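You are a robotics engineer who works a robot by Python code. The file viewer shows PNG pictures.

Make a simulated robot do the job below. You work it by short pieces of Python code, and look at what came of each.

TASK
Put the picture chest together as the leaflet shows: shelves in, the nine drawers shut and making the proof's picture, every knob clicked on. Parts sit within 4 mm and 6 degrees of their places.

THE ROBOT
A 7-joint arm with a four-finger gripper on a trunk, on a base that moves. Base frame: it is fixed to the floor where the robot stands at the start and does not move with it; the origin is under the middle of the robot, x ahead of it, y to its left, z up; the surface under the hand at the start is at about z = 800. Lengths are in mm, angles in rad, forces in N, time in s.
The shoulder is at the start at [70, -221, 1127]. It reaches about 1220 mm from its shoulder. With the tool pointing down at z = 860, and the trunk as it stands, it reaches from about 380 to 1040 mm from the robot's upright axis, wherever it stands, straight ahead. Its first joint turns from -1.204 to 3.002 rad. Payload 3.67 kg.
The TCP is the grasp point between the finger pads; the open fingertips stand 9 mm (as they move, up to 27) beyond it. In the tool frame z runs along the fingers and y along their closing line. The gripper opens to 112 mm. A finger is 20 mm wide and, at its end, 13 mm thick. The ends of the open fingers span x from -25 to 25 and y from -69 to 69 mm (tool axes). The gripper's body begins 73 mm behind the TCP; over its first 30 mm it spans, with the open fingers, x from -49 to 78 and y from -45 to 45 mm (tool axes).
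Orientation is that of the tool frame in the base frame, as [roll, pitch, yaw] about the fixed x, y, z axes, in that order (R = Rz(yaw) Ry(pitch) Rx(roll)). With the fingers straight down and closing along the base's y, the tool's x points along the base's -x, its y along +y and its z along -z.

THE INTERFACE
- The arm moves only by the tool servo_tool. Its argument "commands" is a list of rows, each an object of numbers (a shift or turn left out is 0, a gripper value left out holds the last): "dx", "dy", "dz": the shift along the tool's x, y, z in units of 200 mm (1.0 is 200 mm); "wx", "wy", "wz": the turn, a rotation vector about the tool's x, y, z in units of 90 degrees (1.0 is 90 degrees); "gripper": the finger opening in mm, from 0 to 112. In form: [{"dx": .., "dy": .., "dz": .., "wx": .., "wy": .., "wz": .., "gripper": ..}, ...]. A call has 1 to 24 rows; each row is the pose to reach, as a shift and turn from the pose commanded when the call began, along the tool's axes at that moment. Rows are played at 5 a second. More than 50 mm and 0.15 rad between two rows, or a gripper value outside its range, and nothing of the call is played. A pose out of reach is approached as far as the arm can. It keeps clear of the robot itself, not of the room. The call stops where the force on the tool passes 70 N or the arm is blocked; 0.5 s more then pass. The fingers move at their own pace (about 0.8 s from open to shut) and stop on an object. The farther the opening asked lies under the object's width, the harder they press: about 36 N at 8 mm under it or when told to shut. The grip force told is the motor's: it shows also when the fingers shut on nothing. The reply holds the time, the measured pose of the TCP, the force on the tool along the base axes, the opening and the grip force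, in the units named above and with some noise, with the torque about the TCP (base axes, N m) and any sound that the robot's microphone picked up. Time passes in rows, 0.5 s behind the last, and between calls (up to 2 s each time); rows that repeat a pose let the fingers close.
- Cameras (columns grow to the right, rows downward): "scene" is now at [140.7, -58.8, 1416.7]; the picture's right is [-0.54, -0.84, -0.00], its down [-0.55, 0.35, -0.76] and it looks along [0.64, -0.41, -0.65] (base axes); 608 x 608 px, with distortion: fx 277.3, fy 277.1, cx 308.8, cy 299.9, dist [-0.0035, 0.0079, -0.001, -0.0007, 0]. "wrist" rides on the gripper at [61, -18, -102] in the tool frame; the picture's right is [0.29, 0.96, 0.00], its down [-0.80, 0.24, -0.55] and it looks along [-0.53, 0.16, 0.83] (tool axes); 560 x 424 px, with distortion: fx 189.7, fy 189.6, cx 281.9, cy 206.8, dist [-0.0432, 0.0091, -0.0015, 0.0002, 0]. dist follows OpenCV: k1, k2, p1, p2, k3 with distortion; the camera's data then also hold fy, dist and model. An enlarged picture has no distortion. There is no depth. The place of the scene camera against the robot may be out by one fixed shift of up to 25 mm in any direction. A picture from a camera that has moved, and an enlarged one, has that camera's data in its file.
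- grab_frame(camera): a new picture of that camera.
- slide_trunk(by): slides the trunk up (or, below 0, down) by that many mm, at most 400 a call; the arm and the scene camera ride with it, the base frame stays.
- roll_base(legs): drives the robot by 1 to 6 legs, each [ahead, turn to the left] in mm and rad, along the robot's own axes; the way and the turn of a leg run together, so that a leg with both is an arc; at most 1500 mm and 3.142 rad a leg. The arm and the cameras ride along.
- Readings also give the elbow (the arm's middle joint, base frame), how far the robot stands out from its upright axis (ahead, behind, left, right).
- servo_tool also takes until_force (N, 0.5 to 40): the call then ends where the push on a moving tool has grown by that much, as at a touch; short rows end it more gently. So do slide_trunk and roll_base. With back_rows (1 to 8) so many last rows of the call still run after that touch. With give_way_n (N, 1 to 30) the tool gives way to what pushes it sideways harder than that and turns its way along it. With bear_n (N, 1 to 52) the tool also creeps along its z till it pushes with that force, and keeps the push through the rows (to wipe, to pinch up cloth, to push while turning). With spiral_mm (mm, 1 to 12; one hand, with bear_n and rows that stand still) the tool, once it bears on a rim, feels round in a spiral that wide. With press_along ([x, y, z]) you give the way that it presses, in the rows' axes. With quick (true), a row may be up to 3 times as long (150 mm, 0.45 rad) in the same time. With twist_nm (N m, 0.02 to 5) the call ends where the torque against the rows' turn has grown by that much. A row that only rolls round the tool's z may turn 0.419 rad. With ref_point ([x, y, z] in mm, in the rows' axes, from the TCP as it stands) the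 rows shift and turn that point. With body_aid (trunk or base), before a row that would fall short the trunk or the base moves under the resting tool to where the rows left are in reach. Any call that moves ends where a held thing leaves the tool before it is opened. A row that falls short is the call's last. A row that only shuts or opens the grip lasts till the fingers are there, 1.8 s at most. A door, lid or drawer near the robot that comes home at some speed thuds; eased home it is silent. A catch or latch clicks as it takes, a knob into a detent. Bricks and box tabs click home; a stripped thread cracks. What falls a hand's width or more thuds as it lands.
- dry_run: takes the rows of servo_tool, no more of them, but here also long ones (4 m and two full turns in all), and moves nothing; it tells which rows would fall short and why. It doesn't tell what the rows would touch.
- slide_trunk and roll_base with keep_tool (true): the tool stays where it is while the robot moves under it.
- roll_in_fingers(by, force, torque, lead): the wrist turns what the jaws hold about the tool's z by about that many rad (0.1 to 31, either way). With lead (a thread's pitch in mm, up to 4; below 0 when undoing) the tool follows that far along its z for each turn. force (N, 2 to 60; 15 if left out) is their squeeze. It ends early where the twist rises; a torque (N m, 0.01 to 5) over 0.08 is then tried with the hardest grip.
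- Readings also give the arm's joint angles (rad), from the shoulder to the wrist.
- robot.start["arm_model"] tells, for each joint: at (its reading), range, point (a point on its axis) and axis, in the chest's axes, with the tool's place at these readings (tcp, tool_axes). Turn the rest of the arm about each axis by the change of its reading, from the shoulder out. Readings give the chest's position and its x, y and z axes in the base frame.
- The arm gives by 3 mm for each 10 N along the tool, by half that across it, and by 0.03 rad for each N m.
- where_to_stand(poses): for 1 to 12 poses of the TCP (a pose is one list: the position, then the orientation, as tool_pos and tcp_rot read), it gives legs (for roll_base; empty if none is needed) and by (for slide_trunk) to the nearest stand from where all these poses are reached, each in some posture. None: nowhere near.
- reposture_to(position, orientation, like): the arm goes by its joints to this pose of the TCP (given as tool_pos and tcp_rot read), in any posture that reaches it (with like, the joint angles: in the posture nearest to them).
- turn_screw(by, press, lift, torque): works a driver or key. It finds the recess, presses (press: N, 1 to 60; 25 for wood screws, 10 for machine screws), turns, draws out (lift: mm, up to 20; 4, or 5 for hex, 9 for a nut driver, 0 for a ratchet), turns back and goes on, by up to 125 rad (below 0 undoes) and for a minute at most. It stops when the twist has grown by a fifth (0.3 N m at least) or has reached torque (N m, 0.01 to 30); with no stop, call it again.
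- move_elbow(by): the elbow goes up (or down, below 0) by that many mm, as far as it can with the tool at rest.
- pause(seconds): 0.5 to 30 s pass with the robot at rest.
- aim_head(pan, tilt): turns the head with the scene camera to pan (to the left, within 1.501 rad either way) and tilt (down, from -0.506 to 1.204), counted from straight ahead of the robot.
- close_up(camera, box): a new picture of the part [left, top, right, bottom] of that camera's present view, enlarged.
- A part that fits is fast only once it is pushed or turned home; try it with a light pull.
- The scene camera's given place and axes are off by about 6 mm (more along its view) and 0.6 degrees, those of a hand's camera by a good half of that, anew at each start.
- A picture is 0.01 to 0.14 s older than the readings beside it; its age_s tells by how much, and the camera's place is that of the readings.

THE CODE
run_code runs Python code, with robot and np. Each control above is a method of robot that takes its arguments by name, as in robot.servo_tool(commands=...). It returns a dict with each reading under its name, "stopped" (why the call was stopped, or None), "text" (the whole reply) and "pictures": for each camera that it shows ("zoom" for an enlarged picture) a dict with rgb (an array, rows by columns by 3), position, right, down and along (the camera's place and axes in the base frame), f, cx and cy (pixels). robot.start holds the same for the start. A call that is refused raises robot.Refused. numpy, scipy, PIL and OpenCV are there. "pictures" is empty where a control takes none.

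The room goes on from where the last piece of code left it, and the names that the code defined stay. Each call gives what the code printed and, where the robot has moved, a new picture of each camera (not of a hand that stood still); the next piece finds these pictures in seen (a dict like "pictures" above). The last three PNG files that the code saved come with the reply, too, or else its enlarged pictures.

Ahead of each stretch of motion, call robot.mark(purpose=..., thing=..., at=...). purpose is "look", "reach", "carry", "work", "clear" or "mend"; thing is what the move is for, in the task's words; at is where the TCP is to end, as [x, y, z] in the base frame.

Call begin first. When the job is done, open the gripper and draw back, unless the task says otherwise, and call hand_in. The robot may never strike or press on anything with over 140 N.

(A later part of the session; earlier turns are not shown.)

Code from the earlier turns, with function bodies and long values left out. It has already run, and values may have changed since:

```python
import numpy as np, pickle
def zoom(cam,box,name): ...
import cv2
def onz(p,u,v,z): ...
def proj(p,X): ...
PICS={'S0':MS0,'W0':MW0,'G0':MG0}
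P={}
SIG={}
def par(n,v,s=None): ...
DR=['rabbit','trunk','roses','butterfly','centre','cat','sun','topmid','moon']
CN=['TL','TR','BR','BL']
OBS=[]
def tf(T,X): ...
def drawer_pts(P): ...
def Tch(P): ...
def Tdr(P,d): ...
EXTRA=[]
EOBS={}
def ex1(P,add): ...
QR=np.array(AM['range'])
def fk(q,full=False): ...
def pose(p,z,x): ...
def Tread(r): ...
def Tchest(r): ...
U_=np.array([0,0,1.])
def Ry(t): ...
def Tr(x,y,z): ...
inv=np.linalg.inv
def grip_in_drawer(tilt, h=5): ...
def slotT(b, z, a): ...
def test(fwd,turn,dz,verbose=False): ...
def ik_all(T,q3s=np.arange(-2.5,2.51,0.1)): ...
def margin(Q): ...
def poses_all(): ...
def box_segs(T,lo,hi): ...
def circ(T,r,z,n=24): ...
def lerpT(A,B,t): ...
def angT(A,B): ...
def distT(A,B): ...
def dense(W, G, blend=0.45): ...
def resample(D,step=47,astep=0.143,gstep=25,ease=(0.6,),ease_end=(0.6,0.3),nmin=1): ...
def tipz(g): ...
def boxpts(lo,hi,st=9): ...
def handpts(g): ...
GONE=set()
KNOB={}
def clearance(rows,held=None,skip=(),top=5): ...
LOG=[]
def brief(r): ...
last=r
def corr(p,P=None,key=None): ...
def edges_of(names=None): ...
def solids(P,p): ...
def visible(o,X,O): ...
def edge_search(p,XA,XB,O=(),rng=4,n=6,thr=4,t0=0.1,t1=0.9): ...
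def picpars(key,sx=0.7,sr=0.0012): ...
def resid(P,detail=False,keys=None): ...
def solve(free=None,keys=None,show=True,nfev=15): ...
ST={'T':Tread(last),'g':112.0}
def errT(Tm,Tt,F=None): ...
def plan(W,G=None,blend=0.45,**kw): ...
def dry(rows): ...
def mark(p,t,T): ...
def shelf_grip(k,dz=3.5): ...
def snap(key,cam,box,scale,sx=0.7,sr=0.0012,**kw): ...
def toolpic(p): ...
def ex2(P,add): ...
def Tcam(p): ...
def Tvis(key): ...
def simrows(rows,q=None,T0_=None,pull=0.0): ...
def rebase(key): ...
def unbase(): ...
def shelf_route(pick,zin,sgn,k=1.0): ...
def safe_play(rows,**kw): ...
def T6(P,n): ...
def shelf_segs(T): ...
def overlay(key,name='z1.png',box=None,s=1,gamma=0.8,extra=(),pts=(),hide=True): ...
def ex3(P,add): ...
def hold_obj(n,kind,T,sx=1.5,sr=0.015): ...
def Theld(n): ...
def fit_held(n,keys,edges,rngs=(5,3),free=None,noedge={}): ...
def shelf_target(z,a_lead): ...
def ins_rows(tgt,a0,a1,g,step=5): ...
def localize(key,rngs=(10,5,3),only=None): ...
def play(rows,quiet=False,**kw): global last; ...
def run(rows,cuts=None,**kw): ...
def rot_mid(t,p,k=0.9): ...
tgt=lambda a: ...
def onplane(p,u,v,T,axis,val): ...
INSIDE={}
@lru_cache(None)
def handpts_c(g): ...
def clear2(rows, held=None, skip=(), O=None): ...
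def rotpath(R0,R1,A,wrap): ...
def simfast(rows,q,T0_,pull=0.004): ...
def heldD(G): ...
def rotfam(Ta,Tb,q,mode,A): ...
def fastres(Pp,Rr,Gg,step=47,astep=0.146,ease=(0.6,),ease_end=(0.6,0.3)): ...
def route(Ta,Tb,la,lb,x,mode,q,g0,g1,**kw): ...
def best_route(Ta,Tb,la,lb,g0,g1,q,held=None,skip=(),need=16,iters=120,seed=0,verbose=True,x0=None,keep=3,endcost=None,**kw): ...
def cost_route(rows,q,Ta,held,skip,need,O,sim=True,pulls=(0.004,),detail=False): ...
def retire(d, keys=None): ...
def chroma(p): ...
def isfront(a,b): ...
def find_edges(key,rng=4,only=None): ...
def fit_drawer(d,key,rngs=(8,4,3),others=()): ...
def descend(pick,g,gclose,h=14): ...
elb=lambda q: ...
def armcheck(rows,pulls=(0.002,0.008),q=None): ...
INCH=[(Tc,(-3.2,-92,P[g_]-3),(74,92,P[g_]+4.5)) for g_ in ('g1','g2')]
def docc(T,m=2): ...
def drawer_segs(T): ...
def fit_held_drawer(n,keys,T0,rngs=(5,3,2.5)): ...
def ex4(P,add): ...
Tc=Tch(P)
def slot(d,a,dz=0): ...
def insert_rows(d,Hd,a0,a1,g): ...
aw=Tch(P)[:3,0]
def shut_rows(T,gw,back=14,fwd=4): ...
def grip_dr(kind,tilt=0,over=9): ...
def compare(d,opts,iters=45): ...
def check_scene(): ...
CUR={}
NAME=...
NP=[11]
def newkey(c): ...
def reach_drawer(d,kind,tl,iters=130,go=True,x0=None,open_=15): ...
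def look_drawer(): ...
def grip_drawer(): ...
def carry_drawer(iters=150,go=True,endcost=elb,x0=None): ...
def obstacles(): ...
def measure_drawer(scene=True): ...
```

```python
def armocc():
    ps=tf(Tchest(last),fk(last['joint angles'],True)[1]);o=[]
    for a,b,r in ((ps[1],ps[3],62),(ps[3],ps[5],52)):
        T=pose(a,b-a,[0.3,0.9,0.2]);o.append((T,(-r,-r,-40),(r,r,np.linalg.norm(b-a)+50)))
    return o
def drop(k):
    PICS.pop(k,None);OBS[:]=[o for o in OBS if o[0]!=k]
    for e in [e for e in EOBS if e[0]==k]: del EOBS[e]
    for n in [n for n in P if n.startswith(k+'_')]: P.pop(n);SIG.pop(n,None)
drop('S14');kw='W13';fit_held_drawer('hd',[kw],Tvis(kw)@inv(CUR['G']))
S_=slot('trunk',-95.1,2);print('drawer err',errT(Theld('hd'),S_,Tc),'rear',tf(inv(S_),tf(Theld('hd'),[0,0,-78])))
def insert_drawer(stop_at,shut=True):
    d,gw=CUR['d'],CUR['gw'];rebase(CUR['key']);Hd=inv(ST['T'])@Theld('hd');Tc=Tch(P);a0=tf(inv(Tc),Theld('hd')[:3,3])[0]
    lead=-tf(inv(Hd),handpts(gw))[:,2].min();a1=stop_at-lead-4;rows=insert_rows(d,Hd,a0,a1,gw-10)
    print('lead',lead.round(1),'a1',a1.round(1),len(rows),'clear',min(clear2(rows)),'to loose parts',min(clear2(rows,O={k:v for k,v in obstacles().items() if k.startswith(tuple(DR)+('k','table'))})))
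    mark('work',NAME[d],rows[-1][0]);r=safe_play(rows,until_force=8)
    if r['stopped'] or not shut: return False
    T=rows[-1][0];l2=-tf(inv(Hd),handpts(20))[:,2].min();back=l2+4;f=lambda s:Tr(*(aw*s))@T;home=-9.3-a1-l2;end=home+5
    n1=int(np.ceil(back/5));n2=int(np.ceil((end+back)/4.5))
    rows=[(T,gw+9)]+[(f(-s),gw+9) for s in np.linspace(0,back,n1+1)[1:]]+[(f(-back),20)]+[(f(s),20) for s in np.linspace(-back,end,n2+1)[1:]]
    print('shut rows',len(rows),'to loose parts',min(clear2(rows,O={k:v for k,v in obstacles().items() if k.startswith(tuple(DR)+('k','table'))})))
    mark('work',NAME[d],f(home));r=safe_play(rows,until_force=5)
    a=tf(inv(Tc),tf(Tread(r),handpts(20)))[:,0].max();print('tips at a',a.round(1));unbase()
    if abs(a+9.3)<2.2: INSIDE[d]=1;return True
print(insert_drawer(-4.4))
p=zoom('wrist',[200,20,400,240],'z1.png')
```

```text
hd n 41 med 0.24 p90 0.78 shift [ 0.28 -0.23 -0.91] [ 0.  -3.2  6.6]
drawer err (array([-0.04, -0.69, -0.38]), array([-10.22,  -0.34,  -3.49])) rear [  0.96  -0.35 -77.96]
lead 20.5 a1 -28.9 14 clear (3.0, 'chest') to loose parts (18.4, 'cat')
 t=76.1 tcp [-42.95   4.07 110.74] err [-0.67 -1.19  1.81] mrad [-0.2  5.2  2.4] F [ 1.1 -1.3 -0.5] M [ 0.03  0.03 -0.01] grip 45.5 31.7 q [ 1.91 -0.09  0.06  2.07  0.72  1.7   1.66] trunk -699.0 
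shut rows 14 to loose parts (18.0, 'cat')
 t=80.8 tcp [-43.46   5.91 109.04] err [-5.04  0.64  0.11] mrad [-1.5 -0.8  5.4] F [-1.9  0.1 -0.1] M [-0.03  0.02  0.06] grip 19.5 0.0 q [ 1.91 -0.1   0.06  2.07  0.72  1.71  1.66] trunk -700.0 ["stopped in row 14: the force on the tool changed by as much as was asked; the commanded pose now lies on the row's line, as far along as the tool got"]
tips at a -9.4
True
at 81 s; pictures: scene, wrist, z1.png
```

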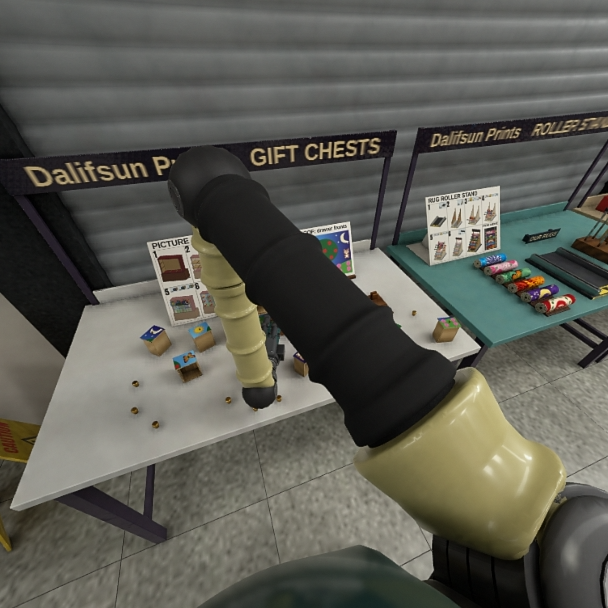

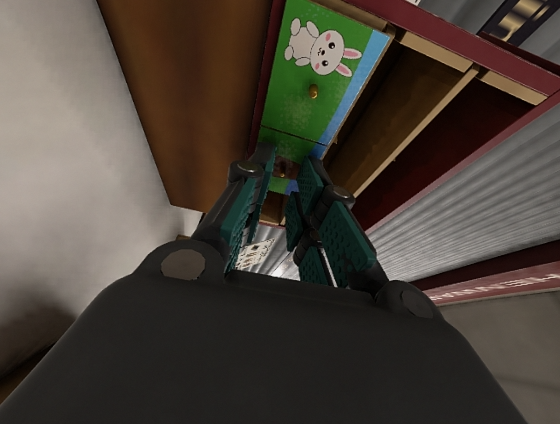

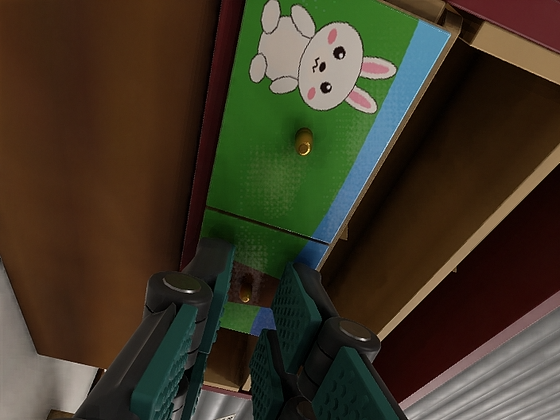

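```python
def simfast(rows,q,T0_,pull=0.004):
    q=np.array(q,float);Tb=inv(Tchest(last));out=[];emax=0;prev=T0_;mid=QR.mean(1);hr=(QR[:,1]-QR[:,0])/2
    for T,g in rows:
        for t in (0.34,0.67,1):
            Tt=Tb@lerpT(prev,T,t)
            for it in range(2):
                F,ps,ax=fk(q,True);E=Tt[:3,:3]@F[:3,:3].T
                e=np.r_[(Tt[:3,3]-F[:3,3])/300,0.5*(E[2,1]-E[1,2]),0.5*(E[0,2]-E[2,0]),0.5*(E[1,0]-E[0,1])]
                J=np.r_[np.cross(ax,F[:3,3]-ps).T/300,ax.T];Ji=J.T@np.linalg.inv(J@J.T+1e-4*np.eye(6))
                gl=-np.sign(q-mid)*np.clip(np.abs(q-mid)-(hr-0.12),0,0.15)*0.8
                q=q+Ji@e+(np.eye(7)-Ji@J)@((pull*2.3)*(-((q-mid)/hr)**5)+gl)
        prev=T;out.append(q.copy());emax=max(emax,np.linalg.norm(e)*300)
    return np.array(out),emax
LIM=np.array([0.15,0.1,0.3,0.07,0.09,0.1,0.15])
def cost_route(rows,q,Ta,held,skip,need,O,sim=True,pulls=(0.004,),detail=False):
    cl=clear2(rows,held,skip,O);d=np.array([c[0] for c in cl]);n=len(rows);Ts_=[Ta]+[T for T,g in rows]
    ds=np.array([distT(a,b) for a,b in zip(Ts_,Ts_[1:])]);da=np.array([angT(a,b) for a,b in zip(Ts_,Ts_[1:])]);s=np.cumsum(ds+150*da)
    nd=np.minimum(need,np.minimum(d[0]+0.3*(s-s[0]),max(d[-1],0)+0.15*np.maximum(0,s[-1]-s-30)))
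    c=n*0.5+ds.sum()/45+da.sum()*2+np.maximum(nd-d,0).sum()*1.0;info={}
    if sim:
        for pull in pulls:
            Q,e=simfast(rows,q,Ta,pull);dq=np.abs(np.diff(np.vstack([q,Q]),axis=0));mg=np.minimum(Q-QR[:,0],QR[:,1]-Q)
            c+=(np.maximum(LIM-mg,0).sum()*30+np.maximum(dq-0.2,0).sum()*25+dq.sum()*0.35+max(0,e-3))/len(pulls)
        info=dict(q=Q[-1],marg=mg.min(0),dq=dq.max().round(2),travel=dq.sum().round(1))
    return (c,dict(n=n,path=round(ds.sum()),rot=round(da.sum(),2),cl=min(cl[2:-3] or cl),**info)) if detail else c
def measure_drawer(scene=True):
    d,G=CUR['d'],CUR['G'];Hd=inv(G);Tc=Tch(P)
    for k in [k for k in PICS if PICS[k].get('tmp')]: drop(k)
    for e in [e for e in EOBS if e[1].startswith('hd.')]: del EOBS[e]
    occ=docc(Tread(last)@Hd)+INCH+[(slot(k,-9.3),(-30.5,-24,-5),(30.5,24,1)) for k in INSIDE];arm=armocc()
    w={**robot.grab_frame(camera='wrist')['pictures']['wrist'],'cam':'wrist'}
    X=np.r_[tf(Tc,[[0,y,z] for y in(-112,112) for z in(0,234)]),tf(Tread(last)@Hd,[[x,y,0] for x in(-32,32) for y in(-26,26)])];uv=proj(corr(w),X)
    box=np.r_[np.maximum(uv.min(0)-6,0),np.minimum(uv.max(0)+6,[560,285])];kw,ks=newkey('W'),newkey('S');keys=[kw]
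    snap(kw,'wrist',box,4,occ=occ,tmp=True);localize(kw,(8,4,3),only=('ch',))
    o=PICS['S10']['position'];scene=scene and visible(o,np.r_[tf(Tread(last)@Hd,[[-28,17,-78],[28,17,-78],[0,17,-30]]),tf(Tc,[[0,-100,232],[0,100,232]])],[(T,np.array(l,float),np.array(h,float)) for T,l,h in arm]).all()
    if scene: snap(ks,'scene',[215,255,325,365],6,occ=occ+arm,tmp=True);localize(ks,(5,3),only=('ch',));keys.append(ks)
    fit_held_drawer('hd',keys,Tvis(kw)@Hd);CUR['key']=kw;a0=tf(inv(Tc),Theld('hd')[:3,3])[0];S_=slot(d,a0,2)
    print('a0',a0.round(1),'drawer err',errT(Theld('hd'),S_,Tc),'rear',tf(inv(S_),tf(Theld('hd'),[0,0,-78])),'vis-cmd',errT(Tvis(kw),ST['T'],Tc))
    overlay(kw,'z1.png',extra=drawer_segs(Theld('hd')),gamma=0.7,s=min(0.9,1100/PICS[kw]['rgb'].shape[1]))
    if scene: overlay(ks,'z2.png',s=1.0,extra=drawer_segs(Theld('hd')))
check_scene()
if reach_drawer('roses','up',25): print(look_drawer())
```

```text
scene check {'roses': 'ok', 'butterfly': 'ok', 'centre': '?(0.56,2,1)', 'cat': '?(0.22,-1,0)', 'sun': 'ok', 'topmid': '?(-0.14,4,4)', 'moon': 'ok', 'k0': 'ok', 'k1': 'ok', 'k2': 'ok', 'k3': '?(0.24,1,4)', 'k4': 'ok', 'k5': '?(0.40,4,-4)', 'k6': '?(0.50,0,-1)', 'k7': '?(0.31,1,-4)', 'k8': 'ok'}
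   cost 30.7 j A 0.02 n 19 path 619 rot 2.37 cl (30.1, 'cat') q [ 2.8   1.16 -0.42  1.51  2.21  1.32  0.13] marg [0.16 0.31 2.15 0.32 0.65 0.28 1.33] dq 0.11 trav 7.6
[20.3, 28.1, 31.6, 30.1, 31.6, 37.3, 43.1, 46.9, 37.6, 33.0, 46.0, 60, 42.1, 32.2, 41.4, 52.7, 39.7, 33.1, 27.3] (30.1, 'cat')
  sim 0.002 err 0.7 margin [0.15 0.31 2.15 0.32 0.66 0.28 1.33] end [ 2.81  1.17 -0.42  1.51  2.2   1.32  0.14] arm clear (49, 'k5')
  sim 0.008 err 0.7 margin [0.17 0.31 2.14 0.32 0.64 0.28 1.33] end [ 2.79  1.15 -0.42  1.51  2.22  1.31  0.12] arm clear (49, 'k5')
 t=85.0 tcp [-191.46 -559.32  131.84] err [ 0.59 -6.82 -3.35] mrad [6.8 3.3 4.4] F [-0.4 -0.3 -0.7] M [-0.02 -0.03  0.01] grip 72.8 0.0 q [ 2.77  1.06 -0.47  1.57  2.29  1.24  0.12] trunk -700.0 
cam in tool [  60.72  -17.27 -101.97] [-52.98  15.9   83.31] [28.58 95.83 -0.11] fk [  61.36  -17.38 -100.65]
W15 n 35 med 0.21 p90 0.53 drawer in tool [17.33 -7.46 51.72] vis-cmd (array([-0.15, -7.85, -3.24]), array([4.91, 1.72, 2.36]))
moved 0.0
True
at 85 s; pictures: scene, wrist, z1.png
```

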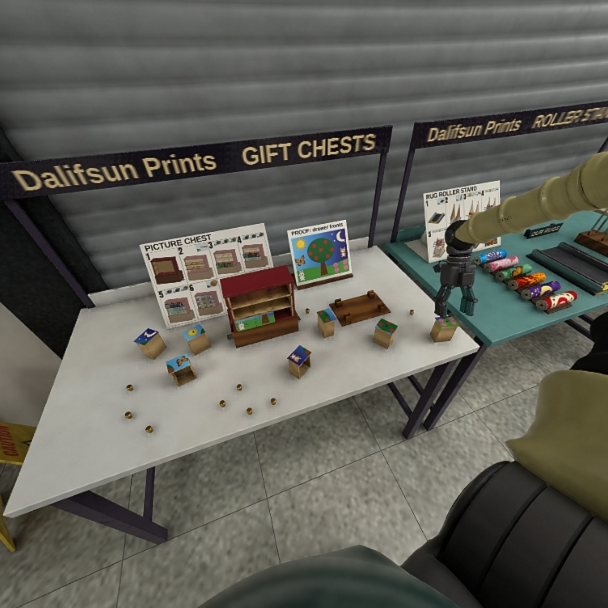

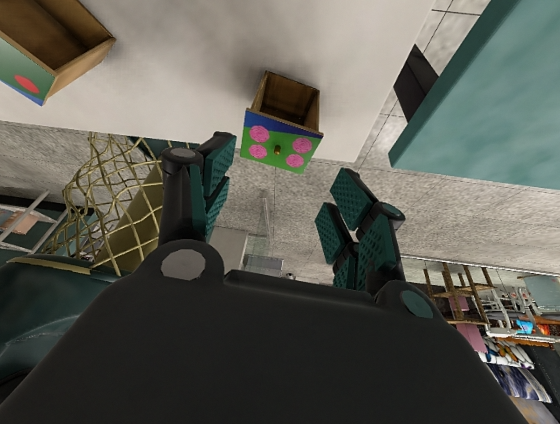

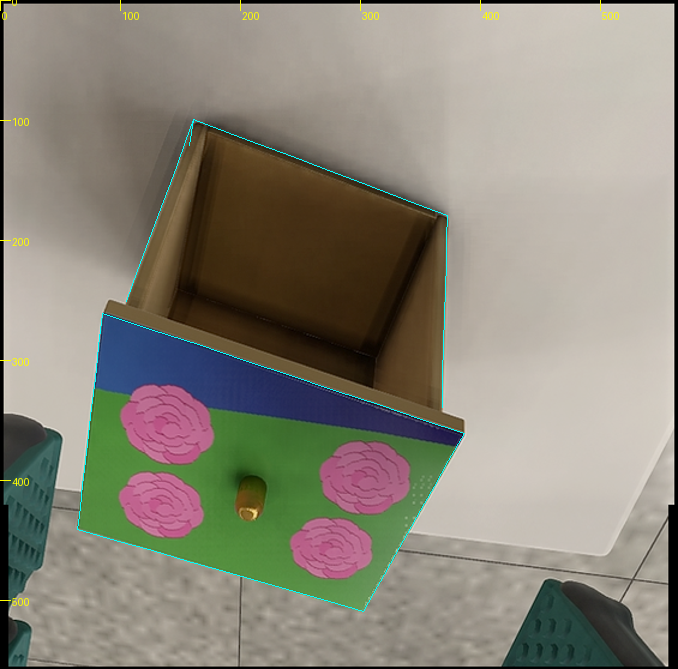

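```python
print(last['chest position'],last['chest axes'],last['robot x, y, heading'],last['elbow'],last['head pan, tilt'])
r=robot.pause(seconds=1.0);last=r;print(r['clock'],r['chest position'],r['chest axes'],r['robot x, y, heading'],errT(Tread(r),ST['T'],Tc),r['joint angles'],r['force'])
```

```text
[96.8, -34.0, 1255.5] [[0.9952, -0.0983, -0.0006], [0.0983, 0.9949, 0.0237], [-0.0017, -0.0237, 0.9997]] [96.6, -5.3, -0.098] [214.6, -703.7, 1461.8] [-0.571, 0.714]
86.0 [96.6, -32.9, 1254.7] [[0.9952, -0.098, -0.0002], [0.098, 0.9949, 0.0217], [-0.0019, -0.0216, 0.9998]] [96.7, -5.3, -0.098] (array([-1.38, -1.57,  3.15]), array([-1.48, -0.01,  1.91])) [2.784, 1.052, -0.475, 1.585, 2.292, 1.234, 0.129] [0.1, 0.0, 0.0]
at 86 s; pictures: scene, wrist
```

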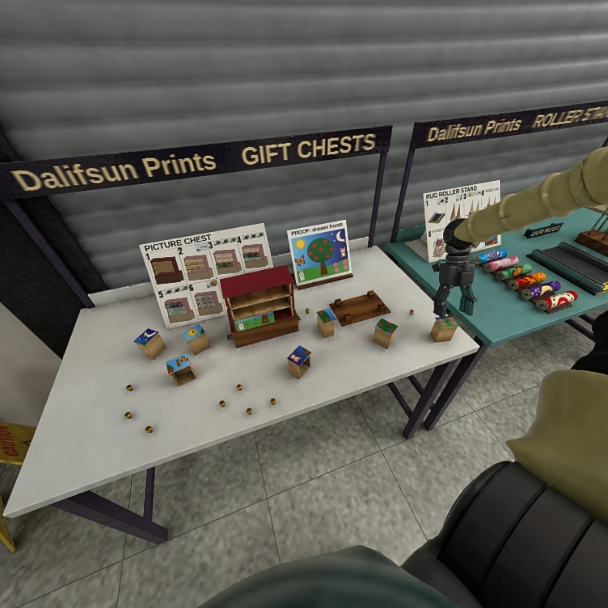

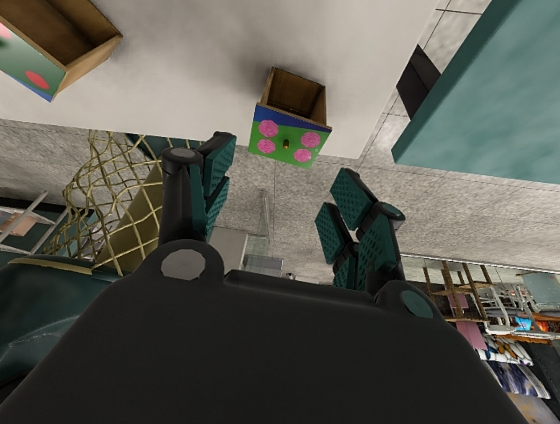

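```python
for i in range(4):
    r=robot.pause(seconds=0.5);last=r;print(r['clock'],r['chest position'],r['chest axes'][2],errT(Tread(r),ST['T'],Tc),r['joint angles'],r['force'],r['stopped'])
print(r['text'])
for l in LOG: print(l['clock'],l['chest axes'][2],l['elbow'],l['tool_pos'])
```

```text
86.5 [96.5, -25.8, 1252.9] [-0.0015, -0.0171, 0.9999] (array([-1.73, -0.85,  2.25]), array([-1.26,  0.97,  2.91])) [2.775, 1.063, -0.468, 1.569, 2.292, 1.241, 0.117] [0.5, -1.0, 0.5] None
87.0 [96.6, -24.8, 1254.1] [-0.0013, -0.0149, 0.9999] (array([-1.67, -1.98,  2.45]), array([0.67, 0.53, 1.98])) [2.77, 1.068, -0.463, 1.56, 2.292, 1.244, 0.112] [0.2, -0.1, 0.3] None
87.5 [96.6, -24.7, 1254.1] [-0.0013, -0.0149, 0.9999] (array([-0.08, -2.93,  0.45]), array([0.67, 0.53, 3.98])) [2.768, 1.07, -0.463, 1.559, 2.292, 1.244, 0.11] [0.1, 0.9, 0.2] None
88.0 [95.0, -24.3, 1254.7] [-0.0013, -0.0158, 0.9999] (array([-0.05, -3.02,  0.35]), array([0.67, 0.53, 3.98])) [2.77, 1.068, -0.464, 1.562, 2.292, 1.243, 0.112] [-0.3, -0.5, 0.3] None
clock: 88.0
tool_pos: [458.5, -846.7, 934.8]
tcp_rot: [-3.141, 0.437, -0.543]
force: [-0.3, -0.5, 0.3]
mean force: [-0.23, 0.17, -0.08]
moment: [0.01, 0.02, -0.02]
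grip_width: 72.8
grip_force: 0.1
joint angles: [2.77, 1.068, -0.464, 1.562, 2.292, 1.243, 0.112]
elbow: [217.9, -707.0, 1460.0]
trunk travel left (down, up): [-700.0, 140.0]
robot x, y, heading: [96.7, -5.3, -0.098]
stands out: [591.0, 280.0, 300.0, 903.0]
chest position: [95.0, -24.3, 1254.7]
chest axes: [[0.9952, -0.0981, -0.0002], [0.0981, 0.9951, 0.0159], [-0.0013, -0.0158, 0.9999]]
head pan, tilt: [-0.571, 0.714]
1.7 [0.0001, -0.0003, 1.0] [260.5, -250.8, 1633.9] [464.5, -641.7, 1219.3]
4.3 [0.0, -0.0004, 1.0] [299.9, -306.4, 1746.4] [464.4, -641.7, 1219.2]
8.0 [0.0001, -0.0004, 1.0] [612.5, -346.4, 1464.4] [689.6, -716.3, 939.4]
9.7 [0.0003, -0.0006, 1.0] [619.4, -366.0, 1428.5] [686.9, -717.5, 882.6]
11.0 [0.0001, -0.0009, 1.0] [590.8, -365.8, 1494.9] [682.7, -708.6, 974.5]
16.0 [0.0002, -0.0006, 1.0] [472.4, -636.9, 1254.4] [725.5, -349.9, 931.8]
20.7 [0.0005, -0.0007, 1.0] [475.6, -637.4, 1263.0] [813.7, -380.9, 934.4]
23.3 [0.0002, -0.0006, 1.0] [408.6, -679.0, 1309.6] [746.7, -380.3, 964.5]
28.5 [0.0003, -0.0006, 1.0] [558.8, -475.3, 1455.3] [763.5, -742.4, 885.0]
29.3 [0.0003, -0.0008, 1.0] [559.4, -475.7, 1454.6] [763.3, -744.1, 884.7]
30.6 [0.0005, -0.0007, 1.0] [517.3, -486.1, 1514.1] [752.7, -734.9, 975.4]
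35.8 [0.0001, -0.0004, 1.0] [442.6, -658.0, 1266.5] [727.2, -350.3, 981.5]
40.2 [-0.0006, -0.0003, 1.0] [442.6, -663.2, 1262.9] [813.7, -379.0, 980.2]
41.4 [0.0004, -0.0005, 1.0] [401.1, -683.6, 1268.7] [750.5, -376.5, 1032.0]
46.6 [-0.0007, 0.0004, 1.0] [548.8, -556.3, 1309.1] [848.7, -883.4, 901.7]
48.0 [0.0004, -0.0009, 1.0] [539.4, -532.4, 1410.0] [805.9, -840.3, 927.6]
49.6 [0.0003, -0.001, 1.0] [545.9, -537.3, 1384.7] [806.3, -840.8, 894.3]
54.6 [0.0002, -0.0005, 1.0] [538.3, -576.7, 1234.4] [732.3, -288.9, 910.7]
58.2 [0.0002, -0.0005, 1.0] [535.8, -577.2, 1251.8] [803.0, -313.0, 908.3]
61.5 [-0.0001, -0.0003, 1.0] [537.1, -579.1, 1253.0] [802.1, -312.7, 909.0]
65.6 [0.0002, -0.0008, 1.0] [303.4, -728.0, 1286.8] [641.9, -525.3, 935.6]
67.2 [0.0002, -0.0008, 1.0] [317.0, -724.6, 1276.3] [642.8, -525.8, 890.1]
72.7 [0.0001, -0.0002, 1.0] [651.8, -219.4, 1381.7] [716.4, -342.2, 909.7]
76.1 [0.0002, -0.0003, 1.0] [648.8, -230.9, 1390.3] [778.2, -363.8, 910.0]
80.8 [0.0, -0.0002, 1.0] [649.5, -229.7, 1389.4] [778.3, -361.9, 908.3]
85.0 [-0.0017, -0.0237, 0.9997] [214.6, -703.7, 1461.8] [457.9, -850.5, 931.1]
at 88 s; pictures: scene, wrist
```

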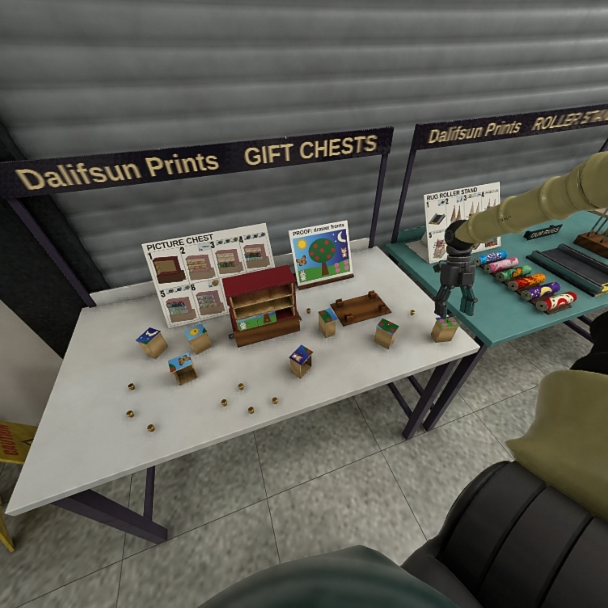

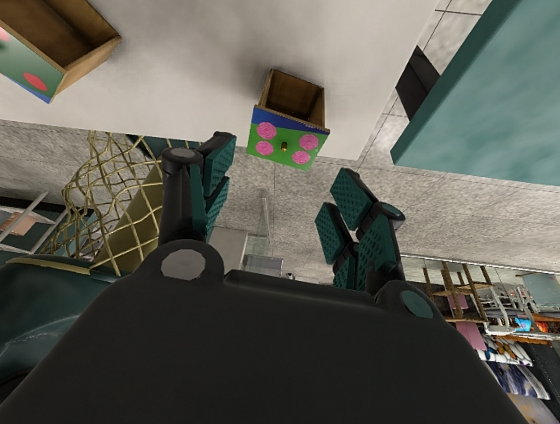

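```python
def latmom(q):
    F,ps,_=fk(q,True);return 0.45*ps[3,1]+0.4*ps[5,1]+0.15*F[1,3]
print([round(latmom(np.array(l['joint angles']))) for l in LOG])
Tb=Tchest(last);Q=ik_all(inv(Tb)@ST['T'],np.arange(-1.6,1.0,0.1))
for q_ in Q[(margin(Q)>0)&(Q[:,5]>0)]: print(q_,round(latmom(q_)),tf(Tb,fk(q_,True)[1][3]).round(),round(margin(q_),2))
```

```text
[-431, -455, -487, -497, -504, -401, -414, -459, -558, -558, -573, -413, -425, -448, -668, -635, -638, -338, -348, -347, -571, -570, -172, -185, -184, -754]
[ 1.31  0.17 -1.6   1.56 -1.73  1.75 -1.31] -601 [ 619. -418. 1120.] 0.26
[ 1.42  0.17 -1.5   1.56 -1.84  1.63 -1.29] -601 [ 629. -421. 1171.] 0.37
[ 1.53  0.18 -1.4   1.56 -1.95  1.52 -1.25] -604 [ 632. -428. 1222.] 0.49
[ 1.64  0.2  -1.3   1.56 -2.07  1.41 -1.2 ] -609 [ 628. -440. 1274.] 0.59
[ 1.75  0.24 -1.2   1.56 -2.2   1.31 -1.13] -617 [ 616. -457. 1325.] 0.64
[ 1.86  0.29 -1.1   1.56 -2.34  1.21 -1.05] -627 [ 596. -478. 1374.] 0.52
[ 1.98  0.35 -1.    1.56 -2.51  1.12 -0.93] -640 [ 567. -504. 1419.] 0.35
[ 2.09  0.43 -0.9   1.56 -2.71  1.05 -0.8 ] -655 [ 528. -535. 1458.] 0.15
[ 2.48  0.77 -0.6   1.56  2.78  1.03 -0.21] -716 [ 348. -655. 1508.] 0.08
[ 2.64  0.95 -0.5   1.56  2.47  1.14  0.01] -741 [ 265. -702. 1482.] 0.32
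[2.64 1.78 0.5  1.56 1.52 1.97 0.37] -777 [  77. -758. 1148.] 0.04
[2.48 1.73 0.6  1.56 1.58 1.91 0.37] -779 [  78. -763. 1176.] 0.1
[2.34 1.7  0.7  1.56 1.62 1.87 0.37] -779 [  79. -765. 1191.] 0.14
[2.21 1.69 0.8  1.56 1.64 1.85 0.37] -780 [  80. -766. 1202.] 0.16
[2.09 1.68 0.9  1.56 1.66 1.83 0.37] -780 [  81. -767. 1211.] 0.18
at 88 s; pictures: none, as the robot has not moved
```

```python
drop('W15');d='roses';pick=Tdr(P,d)@CUR['G'];h=ST['T'][2,3]-pick[2,3]
rows=[(Tr(*(Tc[:3,1]*1.5))@Tr(0,0,z)@pick,80) for z in np.linspace(h,0,11)[1:]]
mark('reach',NAME[d],pick);r=safe_play(rows,until_force=5);print(r['chest axes'][2],errT(Tread(r),pick,Tc))
```

```text
t=91.1 tcp [-192.3  -551.8    89.94] err [-0.25 -0.78  2.  ] mrad [1.8 1.3 4.5] F [ 0.3 -0.2  0. ] M [ 0.   -0.01 -0.01] grip 80.1 0.0 q [ 2.68  1.11 -0.4   1.55  2.25  1.2   0.14] trunk -700.0 
[-0.0016, -0.0187, 0.9998] (array([-0.25,  0.72,  2.  ]), array([1.78, 1.31, 4.47]))
at 91 s; pictures: scene, wrist
```

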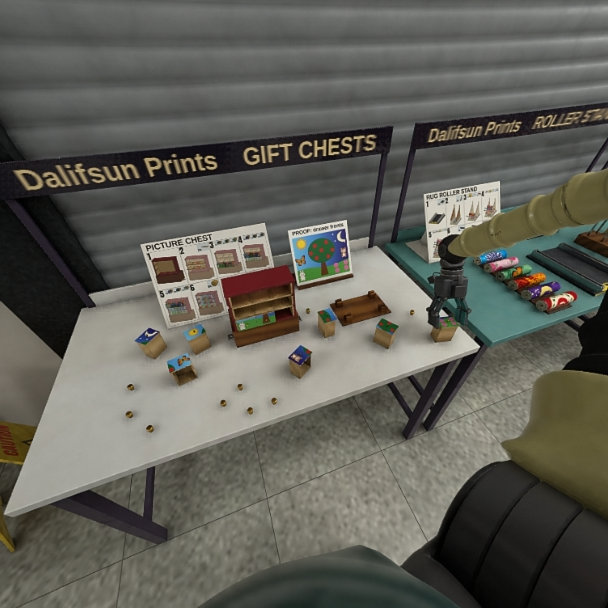

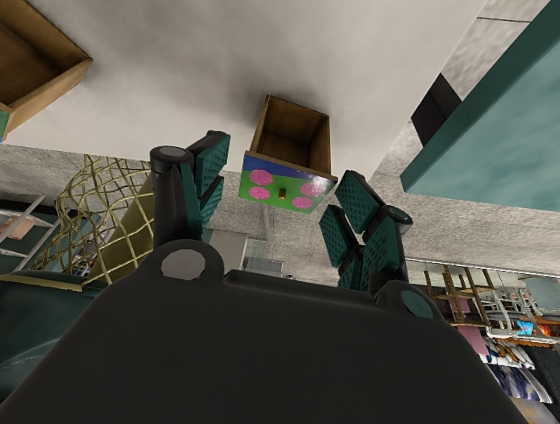

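```python
T=Tr(0,0,-1)@Tr(*(-Tc[:3,1]*0.5))@ST['T']
r=run([(T,70),(T,48.6)]);GONE.add('roses');assert abs(r['grip_width']-58.6)<2.5 and r['grip_force']>20
G=CUR['G'];pre=slot('roses',-95,2)@G
rows,c,info=best_route(ST['T'],pre,U_*45,-aw*8,48.6,48.6,last['joint angles'],heldD(G),need=32,iters=160,keep=3,endcost=elb,x0=[-20,0,110,-40,0,110,0,0,60,40],step=40,ease=(0.3,0.6,0.8))
cl=clear2(rows,heldD(G));print([c[0] for c in cl],min(cl[3:-3]));ok=armcheck(rows)
if ok and min(cl[3:-3])[0]>16 and len(rows)<=24:
    mark('carry',NAME['roses'],pre);r=run(rows);print(r['chest axes'][2]);measure_drawer()
```

```text
t=92.5 tcp [-192.59 -550.94   88.74] err [-0.53  0.58  1.8 ] mrad [-0.1  1.7 -4.6] F [-0.8  0.1  1.9] M [-0.02 -0.01  0.03] grip 58.7 32.3 q [ 2.67  1.11 -0.4   1.54  2.27  1.2   0.13] trunk -700.0 
   cost 31.9 j A -0.08 n 21 path 599 rot 2.35 cl (25.6, 'chest') q [ 2.05  0.73  0.26  2.37 -0.03  1.42  2.5 ] marg [0.23 0.81 2.12 0.08 0.57 0.57 0.5 ] dq 0.2 trav 9.5
[10.7, 34.5, 43.2, 45.6, 52.8, 60, 60, 60, 45.8, 32.6, 35.5, 52.7, 60, 50.3, 47.9, 33.3, 25.6, 25.9, 20.9, 14.3, 8.2] (25.6, 'chest')
  sim 0.002 err 0.8 margin [0.23 0.82 2.12 0.08 0.57 0.57 0.49] end [ 2.05  0.72  0.25  2.37 -0.03  1.42  2.51] arm clear (122, 'cat')
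  sim 0.008 err 0.8 margin [0.23 0.78 2.12 0.08 0.56 0.57 0.52] end [ 2.04  0.75  0.28  2.37 -0.03  1.42  2.47] arm clear (122, 'cat')
 t=97.7 tcp [-104.96  -59.39  116.24] err [0.19 0.71 1.14] mrad [ 1.1  4.5 -0.3] F [ 1.  -0.2 -0.5] M [ 0.01  0.03 -0.01] grip 58.7 31.9 q [ 2.05  0.78  0.26  2.36 -0.06  1.38  2.48] trunk -700.0 
[0.0001, -0.0007, 1.0]
cam in tool [  60.31  -17.88 -101.8 ] [-53.08  15.9   83.24] [28.66 95.8  -0.03] fk [  59.89  -18.87 -102.32]
W16 n 13 med 0.08 p90 0.21 [np.float64(-0.53), np.float64(0.99), np.float64(-0.0)] [np.float64(-0.01), np.float64(0.07), np.float64(0.64)]
S17 n 78 med 0.01 p90 0.21 [np.float64(0.1), np.float64(0.2), np.float64(0.02)] [np.float64(0.13), np.float64(-0.05), np.float64(0.18)]
hd n 48 med 0.38 p90 0.92 shift [0.16 3.39 0.6 ] [-19.8   2.3  -0.5]
a0 -96.3 drawer err (array([-0.  ,  0.91,  3.48]), array([ 3.54, 23.62,  1.71])) rear [ -1.05   1.63 -77.98] vis-cmd (array([-0.46,  1.04,  1.67]), array([ 3.79,  3.11, -0.13]))
at 98 s; pictures: scene, wrist, z1.png, z2.png
```

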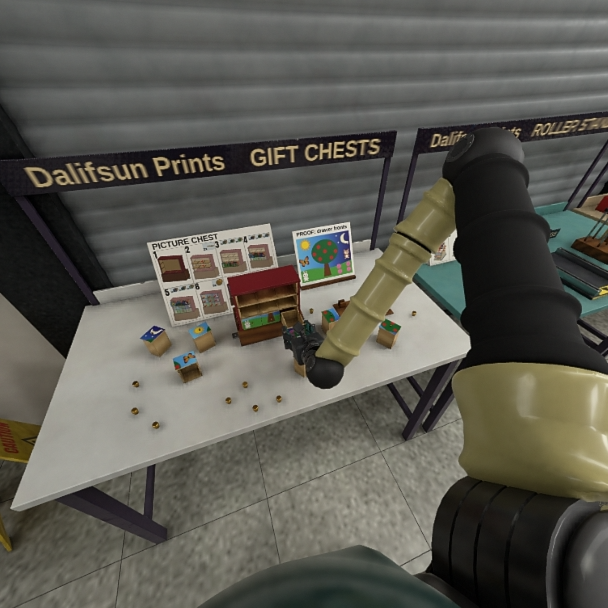

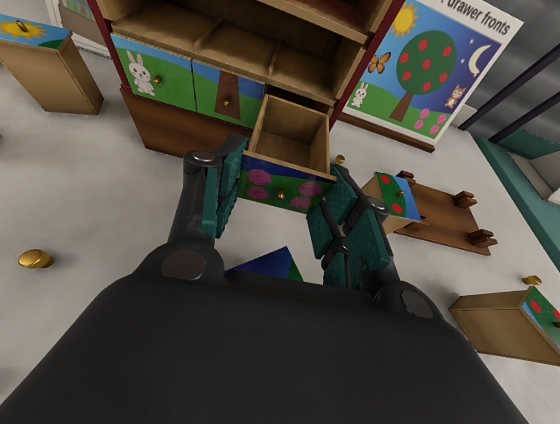

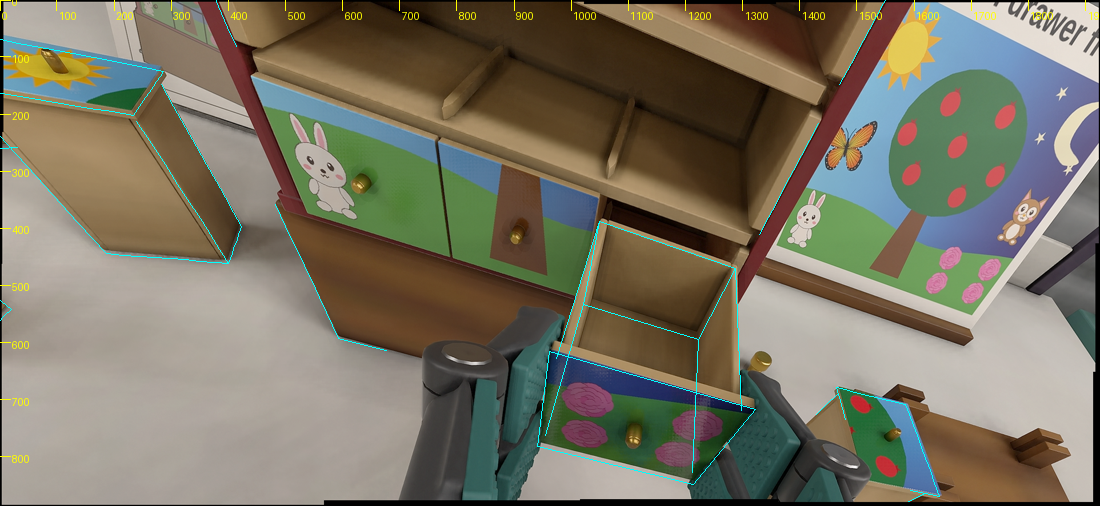

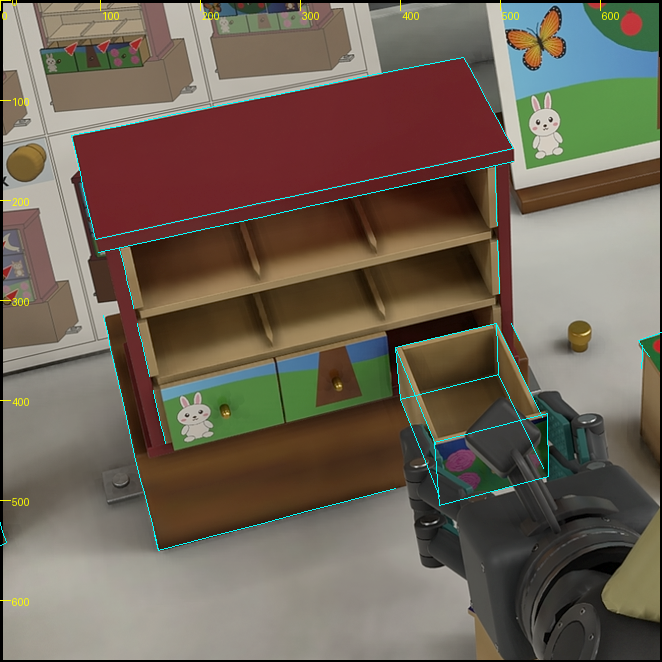

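```python
def Tin(P,d):
    i=DR.index(d);row=i//3;floor=[P['flz'],P['p1_z']+P['sth']/2,P['p2_z']+P['sth']/2][row];n='in'+d
    return Tch(P)@slotT(P[n+'_b'],floor-P['bv0']+P[n+'_z'],P[n+'_f'])@Ry(P[n+'_w'])
def add_in(d):
    n='in'+d;b=tf(inv(Tch(P)),slot(d,0)[:3,3])[1];par(n+'_b',b,0.7);par(n+'_f',-9.3,0.7);par(n+'_z',0,0.15);par(n+'_w',0,0.006)
def ex5(P,add):
    dp=None
    for d in DR:
        if 'in'+d+'_b' in P:
            dp=dp or {k:v for k,v in drawer_pts(P).items() if k in CN};add('in'+d,Tin(P,d),dp)
EXTRA[:]=[ex1,ex2,ex3,ex4,ex5]
def ref_edges():
    E=[(f'in{d}.{CN[i]}',f'in{d}.{CN[(i+1)%4]}') for d in INSIDE for i in range(4)]
    return E+[(f'{k}.{u}L',f'{k}.{u}R') for k in('p1','p2') for u in 'tb']
def ref_occ():
    Tc=Tch(P);return [(Tc,(P[k+'_f']+0.4,-92,P[k+'_z']-2),(74,92,P[k+'_z']+2)) for k in('p1','p2')]+[(Tin(P,k),(-28.9,-22.4,-4),(28.9,22.4,-0.4)) for k in INSIDE]
def refs(): return ('ch','p1','p2')+tuple('in'+d for d in INSIDE)
for d in INSIDE: add_in(d)
def measure_drawer(scene=True,keys=None):
    d,G=CUR['d'],CUR['G'];Hd=inv(G);Tc=Tch(P);occ=docc(Tread(last)@Hd,3)+ref_occ();arm=armocc()
    for e in [e for e in EOBS if e[1].startswith('hd.')]: del EOBS[e]
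    if keys is None:
        w={**robot.grab_frame(camera='wrist')['pictures']['wrist'],'cam':'wrist'}
        X=np.r_[tf(Tc,[[0,y,z] for y in(-112,112) for z in(0,234)]),tf(Tread(last)@Hd,[[x,y,0] for x in(-32,32) for y in(-26,26)])];uv=proj(corr(w),X)
        box=np.r_[np.maximum(uv.min(0)-6,[60,0]),np.minimum(uv.max(0)+6,[500,285])];kw,ks=newkey('W'),newkey('S');keys=[kw];snap(kw,'wrist',box,4)
        o=PICS['S10']['position'];scene=scene and visible(o,np.r_[tf(Tread(last)@Hd,[[-28,17,-78],[28,17,-78],[0,17,-30]]),tf(Tc,[[0,-100,232],[0,100,232]])],[(T,np.array(l,float),np.array(h,float)) for T,l,h in arm]).all()
        if scene: snap(ks,'scene',[215,255,325,365],6);keys.append(ks)
    for k in keys:
        PICS[k].update(occ=occ+(arm if k[0]=='S' else []),edges=ref_edges(),tmp=False);localize(k,(8,4,3) if k[0]=='W' else (4,2.5),only=refs())
    solve([n for n in P if n.startswith(('in','p1_','p2_')+tuple(k+'_' for k in keys))],show=False)
    for k in keys: find_edges(k,2.5,only=refs())
    solve([n for n in P if n.startswith(('in','p1_','p2_')+tuple(k+'_' for k in keys))],show=False)
    kw=keys[0];fit_held_drawer('hd',keys,Tvis(kw)@Hd);CUR['key']=kw;a0=tf(inv(Tc),Theld('hd')[:3,3])[0];S_=slot(d,a0,2)
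    print('a0',a0.round(1),'drawer err',errT(Theld('hd'),S_,Tc),'rear',tf(inv(S_),tf(Theld('hd'),[0,0,-78])),'vis-cmd',errT(Tvis(kw),ST['T'],Tc))
    print('placed',{k:np.array([P[f'in{k}_{s}'] for s in 'fbz']).round(1) for k in INSIDE})
    for k,nm in zip(keys,('z1.png','z2.png')):
        uv=proj(corr(PICS[k],P,k),np.r_[tf(Theld('hd'),[[x,y,z] for x in(-45,45) for y in(-30,40) for z in(0,-100)])]);box=np.r_[uv.min(0),uv.max(0)]
        overlay(k,nm,box=box,extra=drawer_segs(Theld('hd')),gamma=0.7,s=(900 if k[0]=='W' else 600)/max(box[2:]-box[:2]))
measure_drawer(keys=['W16','S17'])
```

```text
W16 n 63 med 0.66 p90 1.76 [np.float64(-0.7), np.float64(1.03), np.float64(0.73)] [np.float64(-1.58), np.float64(1.01), np.float64(1.21)]
S17 n 145 med 0.23 p90 1.21 [np.float64(0.09), np.float64(0.12), np.float64(0.28)] [np.float64(-0.43), np.float64(0.39), np.float64(0.86)]
hd n 50 med 0.25 p90 0.68 shift [0.05 2.74 1.47] [-29.9   1.3  -7.4]
a0 -97.3 drawer err (array([-0.  ,  1.04,  2.81]), array([ 9.77, 32.95,  1.03])) rear [ -1.13   0.24 -77.96] vis-cmd (array([-0.75,  1.07,  0.06]), array([ 2.48,  2.82, -0.19]))
placed {'rabbit': array([-9.1, 60.3,  0.1]), 'trunk': array([-9.4,  0.6,  0.1])}
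Traceback (most recent call last):
  File "code68", line 40, in <module>
    measure_drawer(keys=['W16','S17'])
    ~~~~~~~~~~~~~~^^^^^^^^^^^^^^^^^^^^
  File "code68", line 39, in measure_drawer
    overlay(k,nm,box=box,extra=drawer_segs(Theld('hd')),gamma=0.7,s=(900 if k[0]=='W' else 600)/max(box[2:]-box[:2]))
    ~~~~~~~^^^^^^^^^^^^^^^^^^^^^^^^^^^^^^^^^^^^^^^^^^^^^^^^^^^^^^^^^^^^^^^^^^^^^^^^^^^^^^^^^^^^^^^^^^^^^^^^^^^^^^^^^^
  File "code30", line 15, in overlay
    show(p,box or (0,0,p['rgb'].shape[1],p['rgb'].shape[0]),name,s,sg+list(extra),pts=pts,grid=100,gamma=gamma)
           ^^^^^^^^^^^^^^^^^^^^^^^^^^^^^^^^^^^^^^^^^^^^^^^^
ValueError: The truth value of an array with more than one element is ambiguous. Use a.any() or a.all()
at 98 s; pictures: none, as the robot has not moved
```

```python
_ov=overlay
def overlay(key,name='z1.png',box=None,**kw): return _ov(key,name,None if box is None else tuple(box),**kw)
overlay('W16','z1.png',box=(400,60,1000,600),s=2,extra=drawer_segs(Theld('hd')),gamma=0.7);overlay('W16','z2.png',box=(900,200,1500,880),s=1.8,extra=drawer_segs(Theld('hd')),gamma=0.7)
overlay('S17','z3.png',box=(120,260,580,560),s=2.6,extra=drawer_segs(Theld('hd')),gamma=0.7)
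for l,r in resid(P,True,['W16']): print(l[1:],(r*1.2).round(1))
```

```text
('ch.fFLb', 'ch.fFRb') [0.3 0.8 0.8 1.  1. ]
('ch.pFLb', 'ch.pFLt') [-0.1 -0.1 -0.4 -0.1 -0.4]
('ch.lboL', 'ch.lg1loL') [0.6 0.6 0.6 0.9 1.1]
('ch.lg1uoL', 'ch.lg2loL') [0.8]
('ch.lg1uoR', 'ch.lg2loR') [-0.5 -0.2 -0.2 -0.2 -0.2]
('ch.lg2uoR', 'ch.ltoR') [-0.2 -0.2]
('inrabbit.TL', 'inrabbit.TR') [-1.1 -0.7 -0.5 -0.2 -0. ]
('inrabbit.TR', 'inrabbit.BR') [-1.  -1.  -0.8 -0.8 -0.8]
('inrabbit.BR', 'inrabbit.BL') [-1.1 -0.9 -0.7 -0.2  0. ]
('inrabbit.BL', 'inrabbit.TL') [ 0.  -0.5 -0.5 -0.8 -0.5]
('intrunk.TL', 'intrunk.TR') [-0.8 -0.6 -0.2 -0.2 -0. ]
('intrunk.BR', 'intrunk.BL') [-0.5 -0.3 -0.4 -0.2]
('intrunk.BL', 'intrunk.TL') [-0.2 -0.4 -0.4 -0.4 -0.4]
('p1.tL', 'p1.tR') [-0.3  0.4  0.4  0.7]
('p1.bL', 'p1.bR') [-0.6 -0.6 -0.3 -0.1 -0. ]
('p2.tL', 'p2.tR') [0.6 0.9]
('p2.bL', 'p2.bR') [-0.4 -0.4 -0.2]
('hd.TL', 'hd.TR') [-0.3 -0.4 -0.2  0.  -0.  -0.1  0.1  0.3]
('hd.mTL', 'hd.bTL') [-0.1 -0.2 -0.2  0.  -0.3]
('hd.mTR', 'hd.bTR') [-0.8 -0.   1.   1.8  2.3]
('hd.bTL', 'hd.bTR') [ 0.5  0.2  0.4  0.1  0.1 -0.2  0.  -0. ]
('hd.bBL', 'hd.bTL') [-2.]
at 98 s; pictures: z1.png, z2.png, z3.png
```

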